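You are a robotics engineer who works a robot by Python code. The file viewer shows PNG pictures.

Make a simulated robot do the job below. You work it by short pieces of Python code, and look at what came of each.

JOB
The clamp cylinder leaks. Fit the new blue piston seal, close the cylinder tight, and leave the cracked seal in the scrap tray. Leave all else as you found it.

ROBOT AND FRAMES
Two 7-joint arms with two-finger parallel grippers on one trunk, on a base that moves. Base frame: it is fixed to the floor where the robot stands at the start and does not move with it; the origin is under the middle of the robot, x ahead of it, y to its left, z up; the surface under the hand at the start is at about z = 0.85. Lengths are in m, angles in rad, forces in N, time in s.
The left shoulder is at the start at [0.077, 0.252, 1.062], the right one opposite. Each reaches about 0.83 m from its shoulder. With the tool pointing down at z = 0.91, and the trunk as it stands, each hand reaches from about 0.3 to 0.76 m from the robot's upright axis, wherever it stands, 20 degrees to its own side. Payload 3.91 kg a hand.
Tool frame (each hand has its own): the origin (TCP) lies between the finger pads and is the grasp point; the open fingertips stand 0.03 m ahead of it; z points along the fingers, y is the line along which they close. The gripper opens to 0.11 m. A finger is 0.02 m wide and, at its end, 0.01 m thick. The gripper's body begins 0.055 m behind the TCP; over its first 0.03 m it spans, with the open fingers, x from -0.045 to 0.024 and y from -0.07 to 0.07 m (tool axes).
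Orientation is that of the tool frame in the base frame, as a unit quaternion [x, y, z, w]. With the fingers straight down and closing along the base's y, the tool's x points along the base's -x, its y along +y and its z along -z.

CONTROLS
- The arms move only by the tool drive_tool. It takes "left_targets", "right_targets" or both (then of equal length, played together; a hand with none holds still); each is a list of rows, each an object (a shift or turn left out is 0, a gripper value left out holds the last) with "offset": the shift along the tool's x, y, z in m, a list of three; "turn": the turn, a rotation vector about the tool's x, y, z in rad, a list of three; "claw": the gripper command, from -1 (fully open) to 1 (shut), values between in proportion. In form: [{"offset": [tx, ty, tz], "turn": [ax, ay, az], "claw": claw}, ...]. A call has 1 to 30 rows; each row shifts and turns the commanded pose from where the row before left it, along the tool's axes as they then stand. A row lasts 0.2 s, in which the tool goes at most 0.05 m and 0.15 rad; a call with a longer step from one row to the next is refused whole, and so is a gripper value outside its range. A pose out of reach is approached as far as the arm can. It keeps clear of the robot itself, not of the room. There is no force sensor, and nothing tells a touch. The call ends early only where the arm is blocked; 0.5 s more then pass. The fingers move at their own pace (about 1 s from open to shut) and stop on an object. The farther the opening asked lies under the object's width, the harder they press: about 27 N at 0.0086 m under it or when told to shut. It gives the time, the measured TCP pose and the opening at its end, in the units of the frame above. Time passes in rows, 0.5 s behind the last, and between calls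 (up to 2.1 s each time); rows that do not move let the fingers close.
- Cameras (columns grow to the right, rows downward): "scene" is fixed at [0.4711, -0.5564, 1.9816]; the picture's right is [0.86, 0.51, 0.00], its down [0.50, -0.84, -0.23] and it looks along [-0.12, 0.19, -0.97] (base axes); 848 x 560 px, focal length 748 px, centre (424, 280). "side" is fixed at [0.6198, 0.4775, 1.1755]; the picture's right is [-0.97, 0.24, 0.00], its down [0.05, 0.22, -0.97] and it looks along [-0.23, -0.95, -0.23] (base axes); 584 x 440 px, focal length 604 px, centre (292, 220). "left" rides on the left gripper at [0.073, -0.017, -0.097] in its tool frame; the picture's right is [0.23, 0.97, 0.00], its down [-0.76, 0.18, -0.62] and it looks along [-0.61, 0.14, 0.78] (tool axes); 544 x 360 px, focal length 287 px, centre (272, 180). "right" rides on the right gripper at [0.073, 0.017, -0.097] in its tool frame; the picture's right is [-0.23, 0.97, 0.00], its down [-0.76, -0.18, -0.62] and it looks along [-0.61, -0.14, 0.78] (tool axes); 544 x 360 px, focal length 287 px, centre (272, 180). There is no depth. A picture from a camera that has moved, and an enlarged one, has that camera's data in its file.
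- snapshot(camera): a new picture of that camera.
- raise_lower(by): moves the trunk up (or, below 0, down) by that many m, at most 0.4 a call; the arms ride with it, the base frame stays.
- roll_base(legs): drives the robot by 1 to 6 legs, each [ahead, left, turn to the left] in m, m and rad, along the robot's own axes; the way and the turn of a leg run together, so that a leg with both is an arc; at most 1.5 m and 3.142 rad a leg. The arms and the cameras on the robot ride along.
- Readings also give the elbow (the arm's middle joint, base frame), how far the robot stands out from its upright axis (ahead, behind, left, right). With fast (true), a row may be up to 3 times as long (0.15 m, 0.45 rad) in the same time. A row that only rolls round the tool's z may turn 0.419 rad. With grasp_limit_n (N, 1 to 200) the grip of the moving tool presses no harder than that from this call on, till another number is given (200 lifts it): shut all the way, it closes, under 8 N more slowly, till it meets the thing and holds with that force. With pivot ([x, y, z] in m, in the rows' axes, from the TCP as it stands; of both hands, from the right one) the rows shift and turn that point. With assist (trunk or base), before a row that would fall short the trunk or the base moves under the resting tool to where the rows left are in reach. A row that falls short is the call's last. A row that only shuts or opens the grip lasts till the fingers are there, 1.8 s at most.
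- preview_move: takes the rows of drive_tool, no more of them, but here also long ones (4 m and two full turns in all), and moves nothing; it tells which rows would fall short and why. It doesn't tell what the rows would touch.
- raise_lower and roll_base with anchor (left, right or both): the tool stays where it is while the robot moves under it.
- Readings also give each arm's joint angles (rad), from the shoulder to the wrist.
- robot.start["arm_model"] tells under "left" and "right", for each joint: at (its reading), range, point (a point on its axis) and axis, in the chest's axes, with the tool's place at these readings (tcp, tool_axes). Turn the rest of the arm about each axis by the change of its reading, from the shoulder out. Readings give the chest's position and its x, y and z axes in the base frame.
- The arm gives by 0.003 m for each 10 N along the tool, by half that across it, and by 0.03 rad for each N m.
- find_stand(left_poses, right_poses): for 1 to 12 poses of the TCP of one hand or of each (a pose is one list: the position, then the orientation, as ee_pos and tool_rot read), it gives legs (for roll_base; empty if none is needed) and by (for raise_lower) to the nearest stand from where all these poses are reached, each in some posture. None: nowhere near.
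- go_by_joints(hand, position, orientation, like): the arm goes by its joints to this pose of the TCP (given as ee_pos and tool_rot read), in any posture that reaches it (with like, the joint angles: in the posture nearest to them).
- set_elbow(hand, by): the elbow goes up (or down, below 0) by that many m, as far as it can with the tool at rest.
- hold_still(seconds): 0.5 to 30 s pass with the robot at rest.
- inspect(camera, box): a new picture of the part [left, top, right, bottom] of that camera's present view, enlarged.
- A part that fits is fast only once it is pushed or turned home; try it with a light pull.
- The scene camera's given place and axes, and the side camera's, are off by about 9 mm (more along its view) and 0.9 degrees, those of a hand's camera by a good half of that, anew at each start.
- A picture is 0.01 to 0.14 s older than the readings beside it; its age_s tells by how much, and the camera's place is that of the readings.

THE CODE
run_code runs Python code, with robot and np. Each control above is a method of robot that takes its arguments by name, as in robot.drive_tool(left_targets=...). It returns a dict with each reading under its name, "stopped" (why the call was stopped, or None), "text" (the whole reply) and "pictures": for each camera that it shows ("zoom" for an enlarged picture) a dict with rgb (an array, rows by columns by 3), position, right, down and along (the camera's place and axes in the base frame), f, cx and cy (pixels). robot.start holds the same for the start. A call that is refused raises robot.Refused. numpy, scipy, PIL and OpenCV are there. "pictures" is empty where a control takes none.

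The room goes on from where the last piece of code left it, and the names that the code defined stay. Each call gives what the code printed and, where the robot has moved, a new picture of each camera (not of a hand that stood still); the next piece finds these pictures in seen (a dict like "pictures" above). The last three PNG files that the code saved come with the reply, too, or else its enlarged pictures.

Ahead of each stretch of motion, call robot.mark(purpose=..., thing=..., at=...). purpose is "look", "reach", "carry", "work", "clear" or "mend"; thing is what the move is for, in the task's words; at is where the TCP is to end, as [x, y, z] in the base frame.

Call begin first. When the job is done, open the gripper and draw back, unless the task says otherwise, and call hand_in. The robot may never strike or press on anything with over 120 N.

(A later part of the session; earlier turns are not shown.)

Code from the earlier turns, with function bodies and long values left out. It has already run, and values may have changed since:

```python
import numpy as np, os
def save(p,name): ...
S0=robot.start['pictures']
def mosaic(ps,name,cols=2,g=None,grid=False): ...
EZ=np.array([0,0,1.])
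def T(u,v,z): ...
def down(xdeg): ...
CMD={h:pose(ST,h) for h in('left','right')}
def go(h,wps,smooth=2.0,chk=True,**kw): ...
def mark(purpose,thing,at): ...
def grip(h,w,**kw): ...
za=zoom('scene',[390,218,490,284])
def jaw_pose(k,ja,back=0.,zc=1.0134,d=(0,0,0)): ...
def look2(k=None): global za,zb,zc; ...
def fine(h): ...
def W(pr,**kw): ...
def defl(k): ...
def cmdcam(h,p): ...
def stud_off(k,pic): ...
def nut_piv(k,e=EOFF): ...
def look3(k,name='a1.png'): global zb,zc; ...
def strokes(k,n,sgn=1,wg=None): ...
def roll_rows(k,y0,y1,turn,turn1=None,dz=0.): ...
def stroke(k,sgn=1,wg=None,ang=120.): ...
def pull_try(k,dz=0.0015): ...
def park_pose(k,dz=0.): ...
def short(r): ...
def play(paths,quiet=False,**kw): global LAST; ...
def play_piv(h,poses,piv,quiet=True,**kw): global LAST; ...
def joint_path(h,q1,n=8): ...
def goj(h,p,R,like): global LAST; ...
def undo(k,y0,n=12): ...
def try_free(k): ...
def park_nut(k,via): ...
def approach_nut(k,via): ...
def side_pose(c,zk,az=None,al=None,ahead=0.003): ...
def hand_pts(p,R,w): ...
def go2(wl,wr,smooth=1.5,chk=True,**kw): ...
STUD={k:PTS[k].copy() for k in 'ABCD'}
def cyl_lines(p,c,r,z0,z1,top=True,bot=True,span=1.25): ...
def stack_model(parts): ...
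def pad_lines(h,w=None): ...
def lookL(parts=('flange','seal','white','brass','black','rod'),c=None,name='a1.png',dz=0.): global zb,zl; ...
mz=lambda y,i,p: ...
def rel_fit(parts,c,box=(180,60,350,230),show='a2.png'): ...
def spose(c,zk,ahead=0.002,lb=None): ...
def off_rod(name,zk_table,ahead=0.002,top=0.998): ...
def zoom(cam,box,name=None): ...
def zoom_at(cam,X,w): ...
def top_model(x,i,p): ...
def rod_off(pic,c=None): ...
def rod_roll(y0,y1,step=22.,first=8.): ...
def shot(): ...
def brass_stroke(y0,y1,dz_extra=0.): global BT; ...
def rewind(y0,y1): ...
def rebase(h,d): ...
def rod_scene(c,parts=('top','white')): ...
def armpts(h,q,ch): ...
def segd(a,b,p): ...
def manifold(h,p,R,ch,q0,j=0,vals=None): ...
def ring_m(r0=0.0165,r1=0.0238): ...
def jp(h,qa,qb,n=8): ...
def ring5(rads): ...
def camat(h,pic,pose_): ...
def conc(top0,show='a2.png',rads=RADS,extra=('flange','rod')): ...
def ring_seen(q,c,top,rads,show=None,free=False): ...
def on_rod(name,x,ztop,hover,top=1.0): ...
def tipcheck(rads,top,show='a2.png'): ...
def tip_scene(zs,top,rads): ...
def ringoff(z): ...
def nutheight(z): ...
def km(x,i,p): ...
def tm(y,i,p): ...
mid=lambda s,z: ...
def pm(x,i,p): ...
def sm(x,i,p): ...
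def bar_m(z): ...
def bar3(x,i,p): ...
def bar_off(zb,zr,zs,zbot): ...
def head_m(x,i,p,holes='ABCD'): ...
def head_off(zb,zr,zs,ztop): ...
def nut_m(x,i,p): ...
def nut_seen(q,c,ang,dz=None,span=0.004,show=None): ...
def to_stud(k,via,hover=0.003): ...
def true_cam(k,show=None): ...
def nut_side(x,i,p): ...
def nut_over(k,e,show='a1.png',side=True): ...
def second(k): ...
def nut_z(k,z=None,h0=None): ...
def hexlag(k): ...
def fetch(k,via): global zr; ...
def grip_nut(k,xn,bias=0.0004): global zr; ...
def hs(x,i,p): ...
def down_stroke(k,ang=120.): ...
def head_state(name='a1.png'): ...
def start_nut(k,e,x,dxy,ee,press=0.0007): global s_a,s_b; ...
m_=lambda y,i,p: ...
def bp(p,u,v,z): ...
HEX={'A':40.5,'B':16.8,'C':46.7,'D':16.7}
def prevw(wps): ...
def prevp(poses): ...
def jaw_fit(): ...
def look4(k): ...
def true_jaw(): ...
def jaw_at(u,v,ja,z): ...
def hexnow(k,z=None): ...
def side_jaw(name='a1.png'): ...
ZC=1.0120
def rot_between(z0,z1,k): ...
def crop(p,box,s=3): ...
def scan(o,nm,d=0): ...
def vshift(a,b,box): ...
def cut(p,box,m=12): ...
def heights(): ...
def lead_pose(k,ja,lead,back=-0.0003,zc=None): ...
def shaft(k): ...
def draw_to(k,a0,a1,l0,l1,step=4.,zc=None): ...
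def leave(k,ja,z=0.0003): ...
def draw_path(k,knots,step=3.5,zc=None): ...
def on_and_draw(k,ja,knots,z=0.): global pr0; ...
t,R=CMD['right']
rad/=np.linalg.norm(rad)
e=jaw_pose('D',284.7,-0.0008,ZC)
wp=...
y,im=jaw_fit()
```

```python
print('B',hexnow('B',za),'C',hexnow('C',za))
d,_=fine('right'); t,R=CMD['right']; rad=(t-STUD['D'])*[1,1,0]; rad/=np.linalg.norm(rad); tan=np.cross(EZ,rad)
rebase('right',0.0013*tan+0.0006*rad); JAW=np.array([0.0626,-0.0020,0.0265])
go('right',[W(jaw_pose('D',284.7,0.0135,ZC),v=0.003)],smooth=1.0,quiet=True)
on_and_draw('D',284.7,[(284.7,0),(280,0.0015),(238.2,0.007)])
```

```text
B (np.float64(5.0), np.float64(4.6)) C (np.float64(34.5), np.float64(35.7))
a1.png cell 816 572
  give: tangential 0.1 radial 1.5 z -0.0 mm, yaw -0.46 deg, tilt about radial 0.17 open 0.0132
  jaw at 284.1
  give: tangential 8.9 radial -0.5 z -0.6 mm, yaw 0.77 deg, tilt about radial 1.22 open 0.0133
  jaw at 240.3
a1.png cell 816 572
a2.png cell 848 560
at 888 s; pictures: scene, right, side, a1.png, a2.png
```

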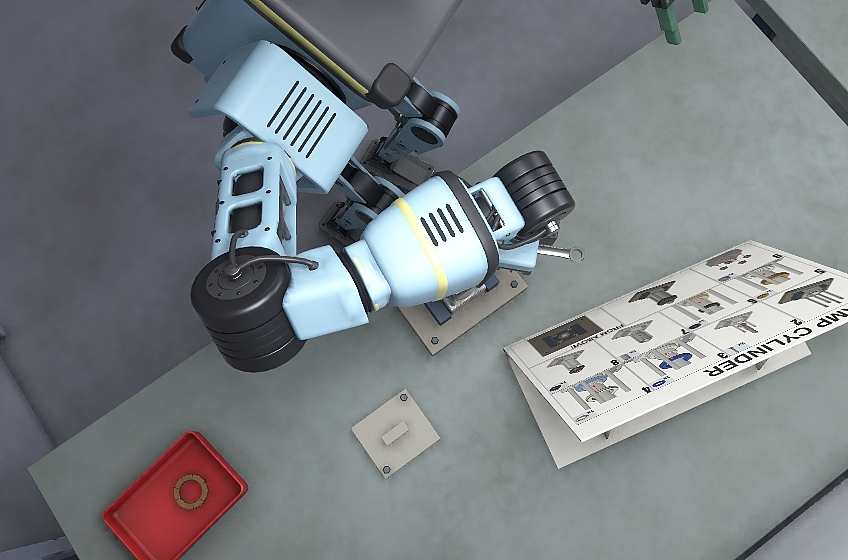

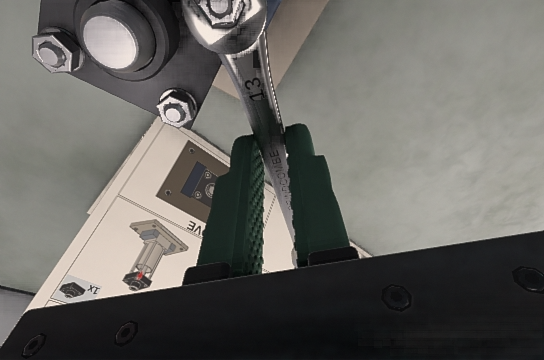

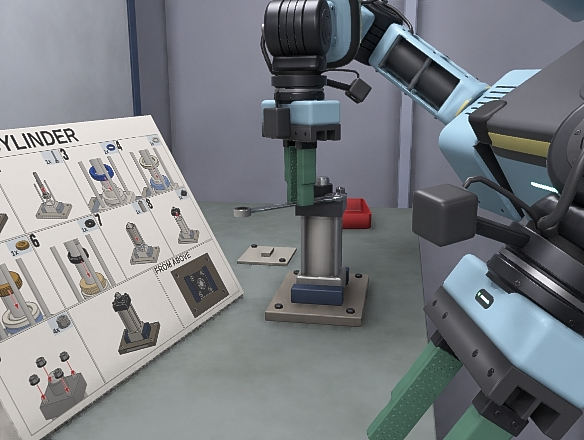

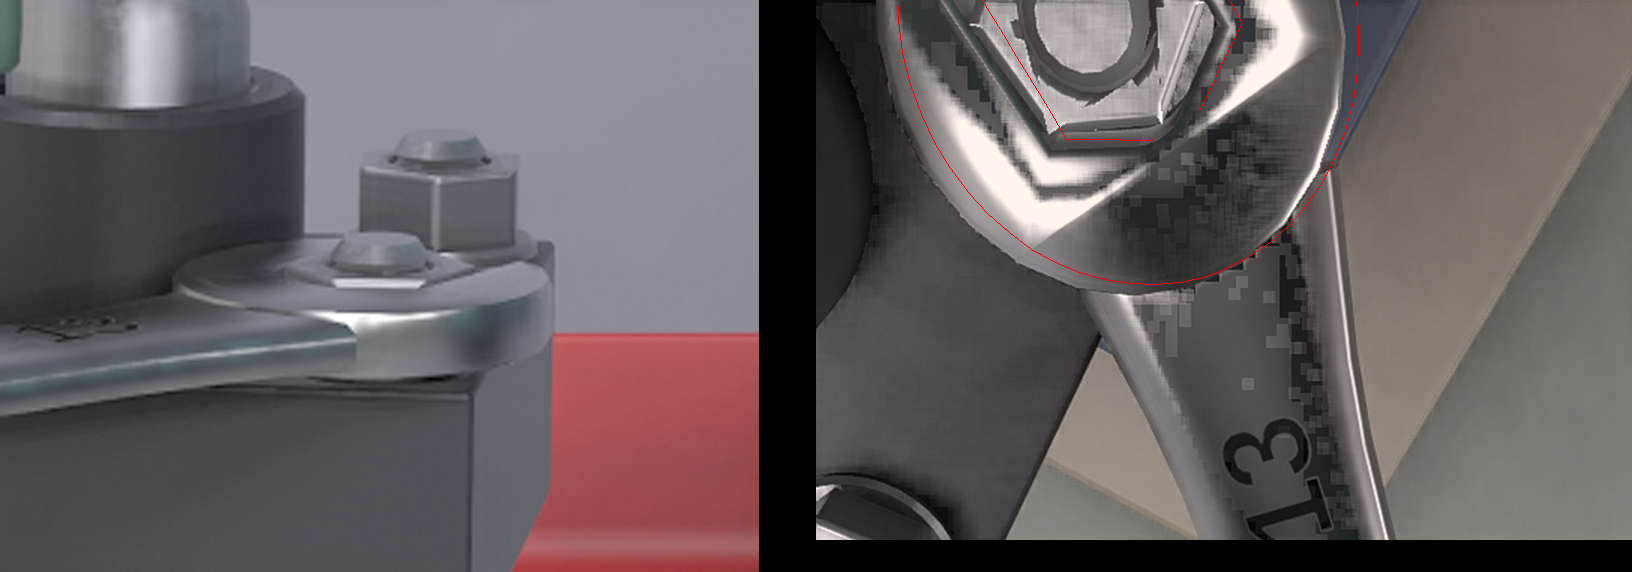

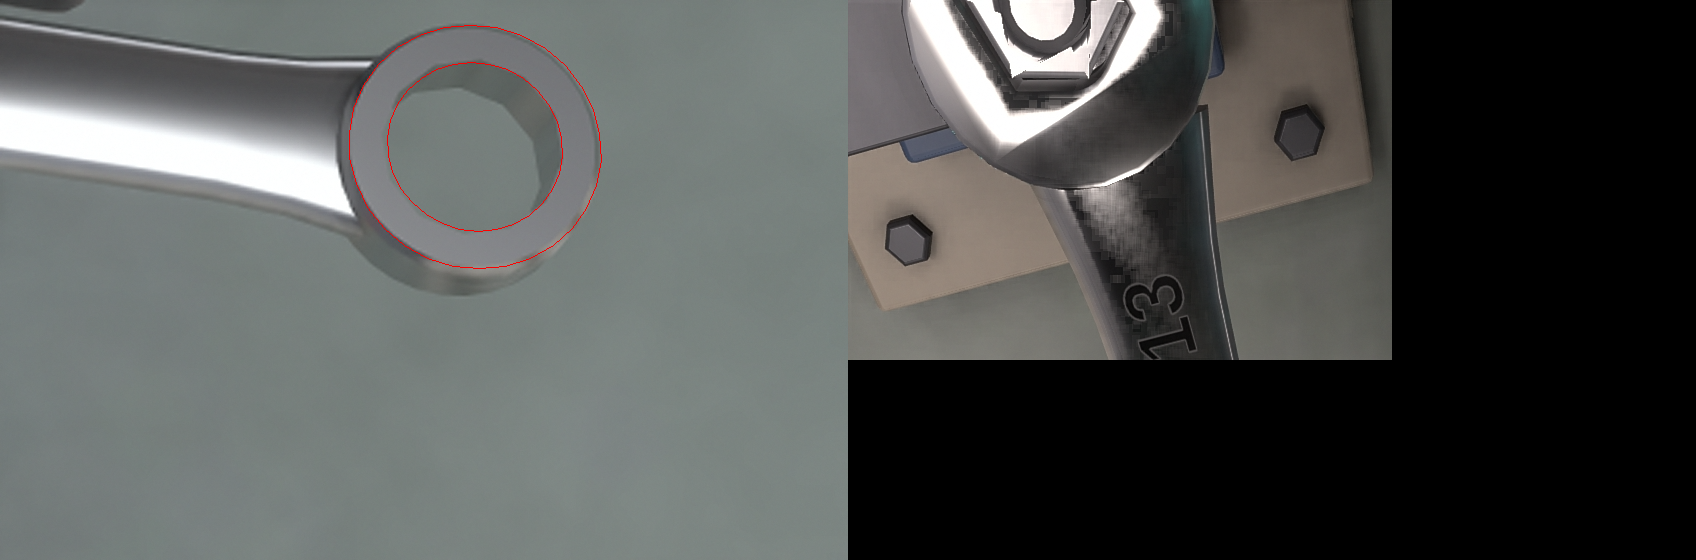

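```python
HEX['D']=3.1
home=np.array([0.5352,-0.7119,0.8810])
mark('carry','spanner',home)
wp=leave('D',242.5,0.0003)+[W(jaw_pose('D',243,0.021,ZC+0.012),v=0.012),W(jaw_pose('D',248,0.022,ZC+0.04),v=0.025),dict(p=T(0.06,0.0,1.09),R=down(220),v=0.04),dict(p=T(0.115,-0.13,1.085),R=down(238),v=0.045),dict(p=T(0.24,-0.25,0.99),R=down(254),v=0.045),dict(p=home+[0,0,0.04],v=0.04),dict(p=home+[0,0,0.012],v=0.015)]
go('right',wp,smooth=2.0)
print(fine('right'))
zs=zoom('scene',[400,222,510,302]); save(zs,'a1.png'); print({k:hexnow(k,zs) for k in 'ABCD'}); zM=heights(); head_state('a2.png')
```

```text
right t=893.0 p [0.5351, -0.7124, 0.8921] yaw 253.9 open 0.0132 err mm [-0.1 -0.5 -0.9] deg [ 0.21  0.3  -0.1 ] q [-0.641, 2.077, 0.902, 0.838, 1.932, -1.447, -1.599]
(array([-0. ,  0.4, -0.3]), array([ 0.14,  0.28, -0.14]))
{'A': (np.float64(32.0), np.float64(32.9)), 'B': (np.float64(4.0), np.float64(3.3)), 'C': (np.float64(34.5), np.float64(35.7)), 'D': (np.float64(3.0000000000000004), np.float64(3.9))}
C -0.022 mm (0.99); D -0.027 mm (0.99); A -0.036 mm (0.97); B -0.018 mm (0.99); studC -0.000 mm (0.97); studD 0.004 mm (0.93); headL 0.009 mm (0.99); headR -0.076 mm (0.94); boss -0.027 mm (0.99); rod -0.031 mm (0.95); 
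head: u 0.53 z -0.17 yaw -0.51 tilt 0.12
at 893 s; pictures: scene, right, side, a1.png, a2.png
```

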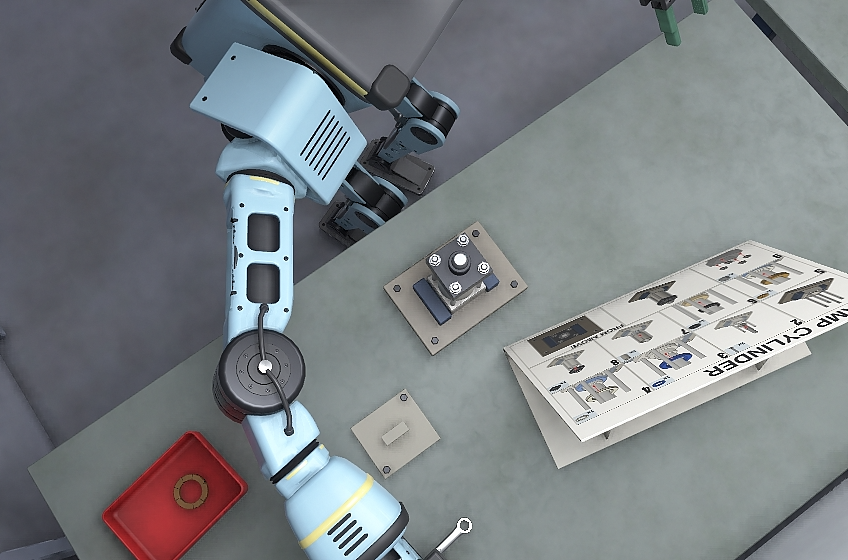

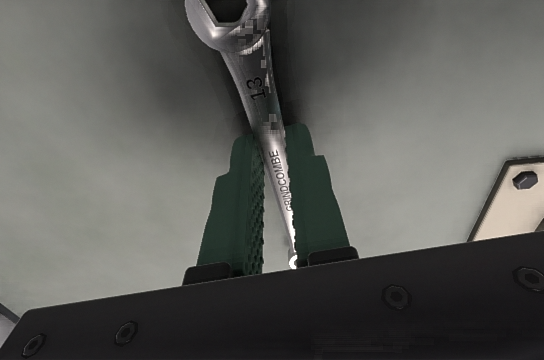

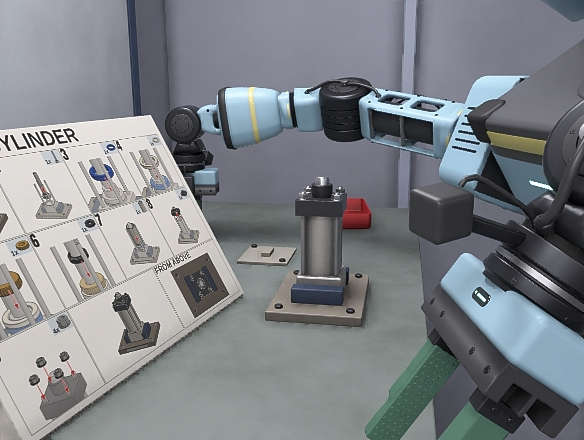

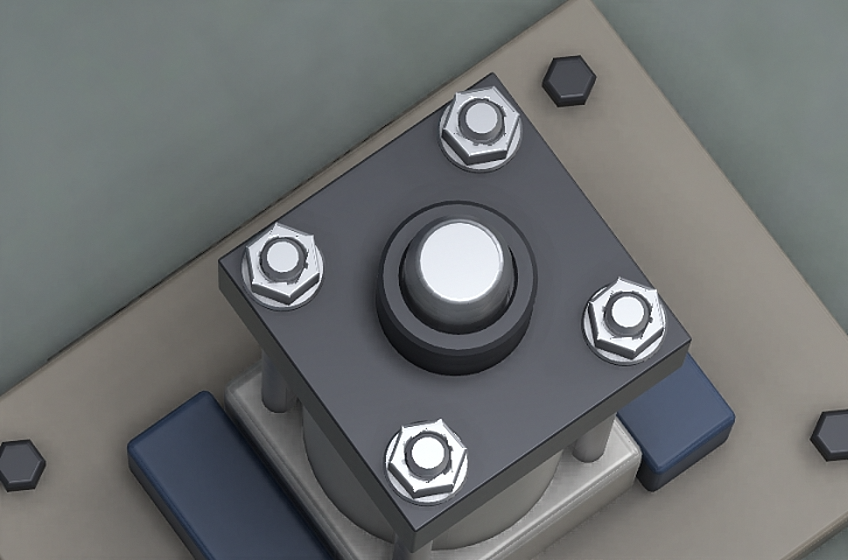

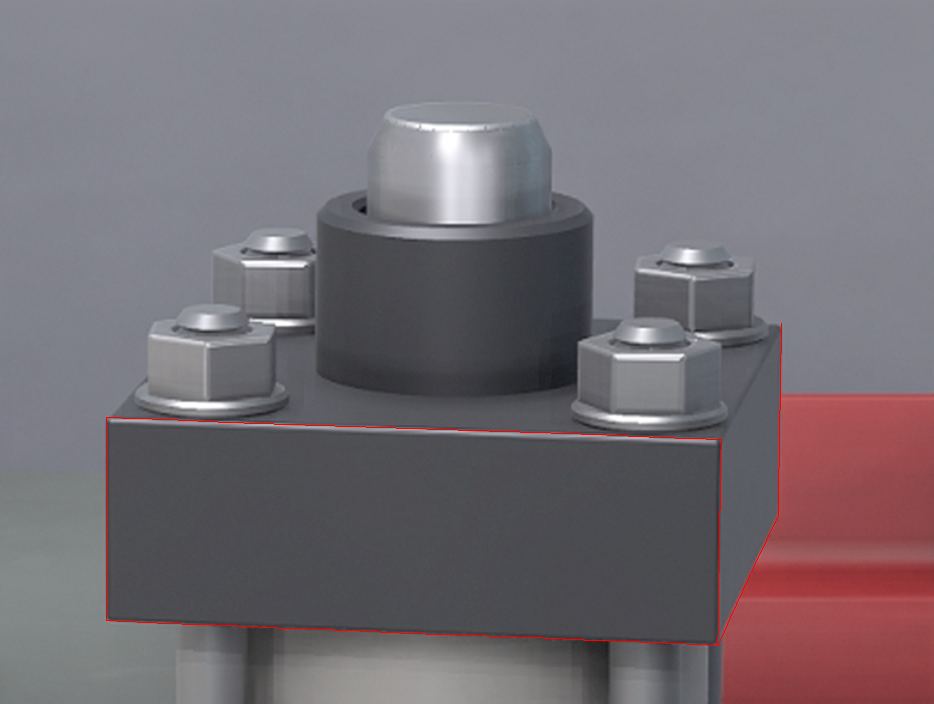

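```python
go('right',[dict(p=home,v=0.005)],smooth=1.2)
end=np.array([0.47,-0.66,1.0])
mark('clear','spanner',end)
grip('right',0.035,quiet=True)
go('right',[dict(p=home+[0,0,0.025],v=0.015),dict(p=end,w=0.07,v=0.04)])
s=robot.snapshot(camera='scene')['pictures']['scene']; s2=robot.snapshot(camera='side')['pictures']['side']
mosaic([S0['scene'],s],'a1.png'); mosaic([zoom('side',[250,165,390,335]),zoom('scene',[95,420,305,560])],'a2.png')
```

```text
right t=894.0 p [0.534, -0.7124, 0.8831] yaw 253.7 open 0.0132 err mm [-1.2 -0.5  2.1] deg [ 0.18  0.14 -0.26] q [-0.663, 2.073, 0.902, 0.84, 1.941, -1.422, -1.602]
right t=896.5 p [0.4682, -0.6596, 1.0002] yaw 253.7 open 0.0697 err mm [-1.8  0.4  0.2] deg [ 0.23 -0.11 -0.26] q [-0.209, 1.843, 0.932, 1.339, 1.73, -1.751, -1.3]
a1.png cell 848 560
a2.png cell 848 560
at 896 s; pictures: scene, right, side, a1.png, a2.png
```

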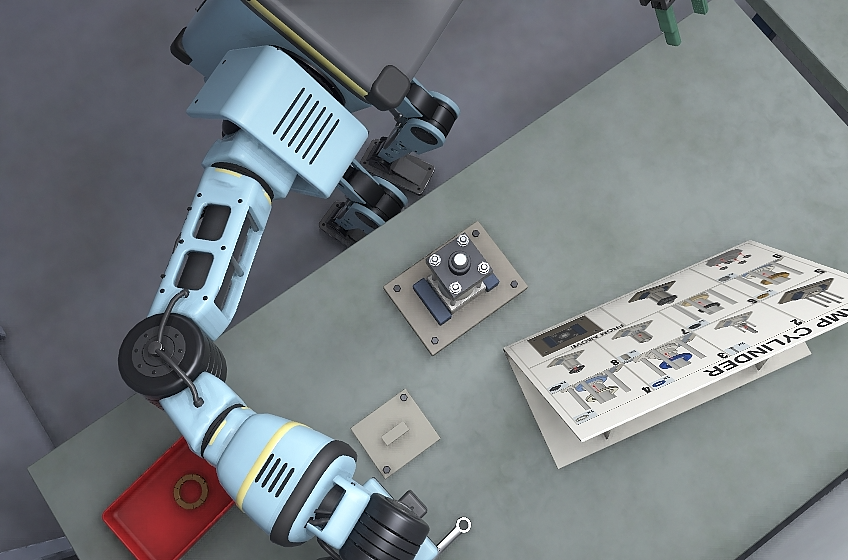

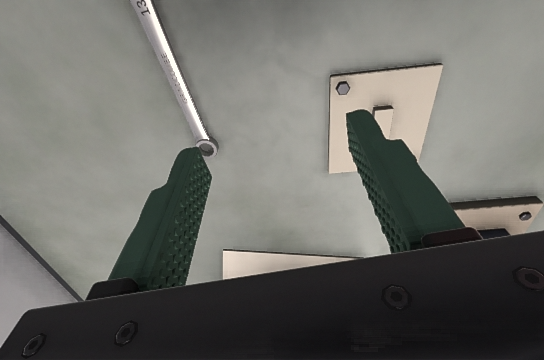

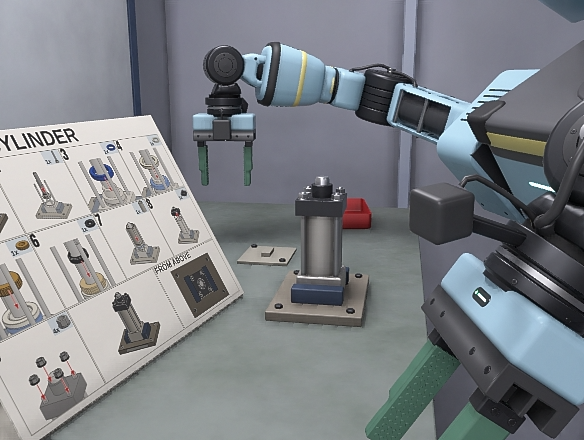

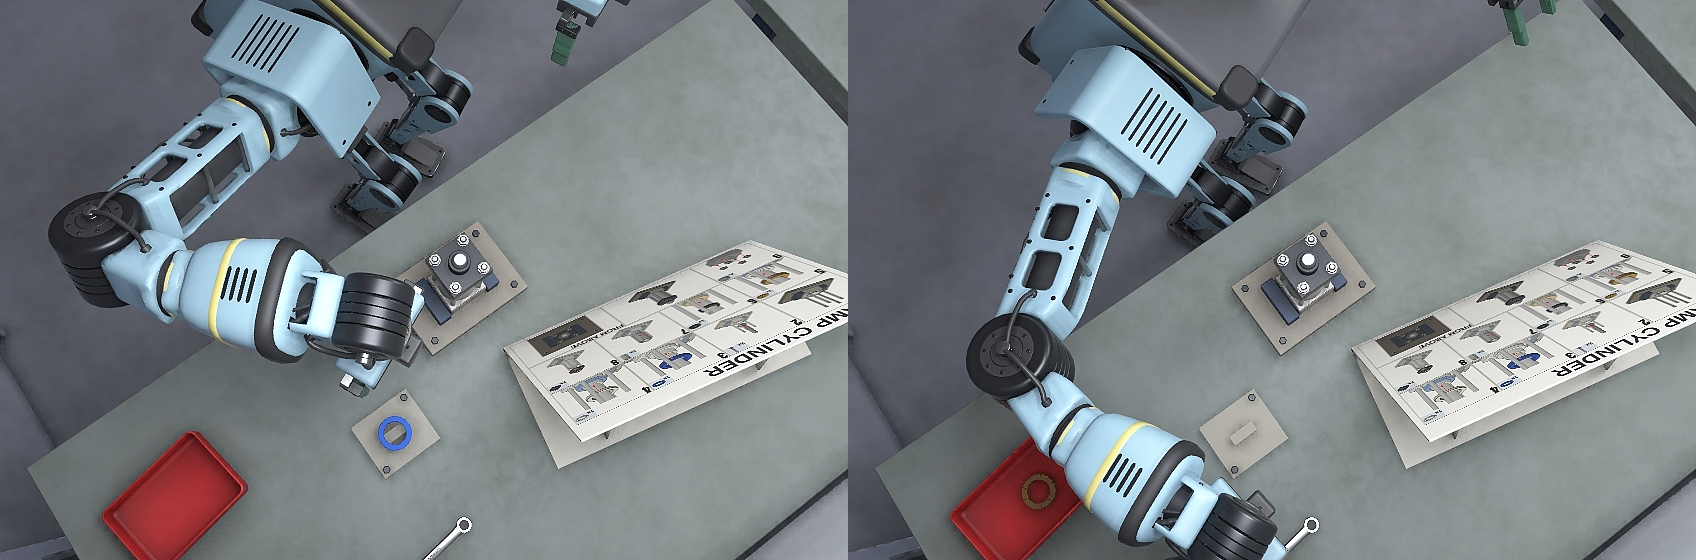

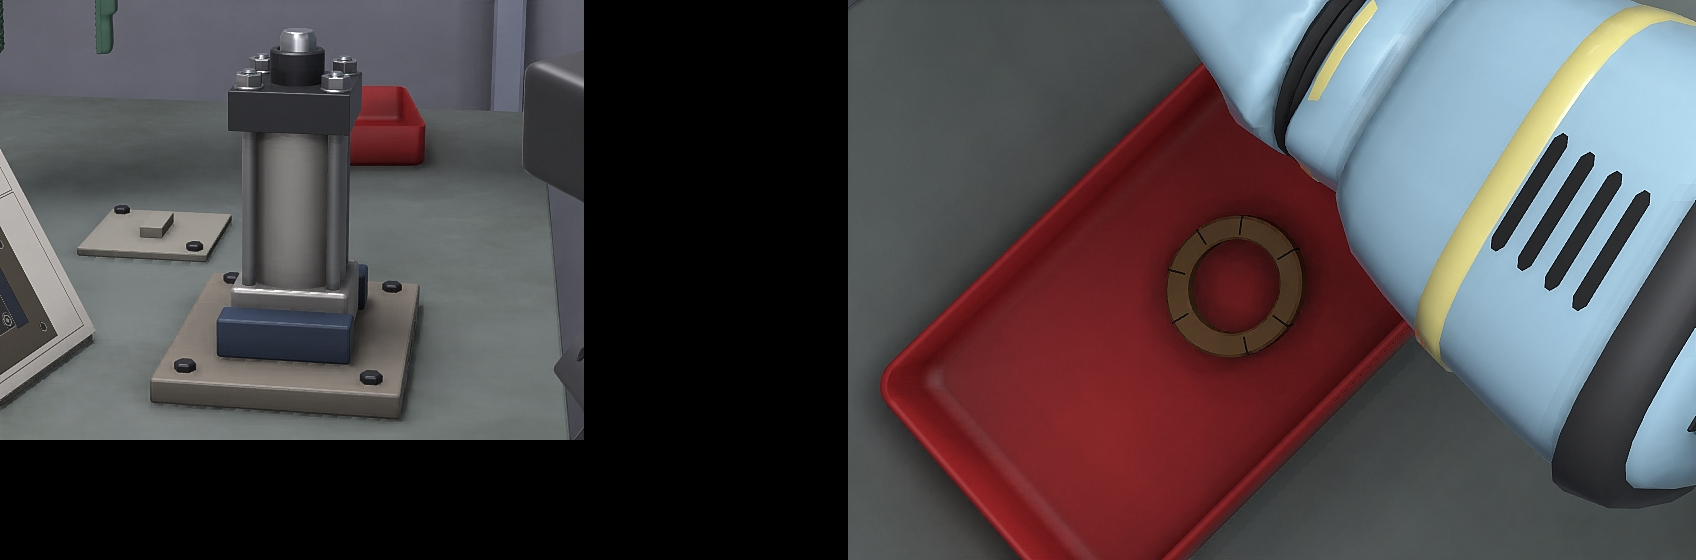

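Request:
hand_in()

```text
Handed in.
```

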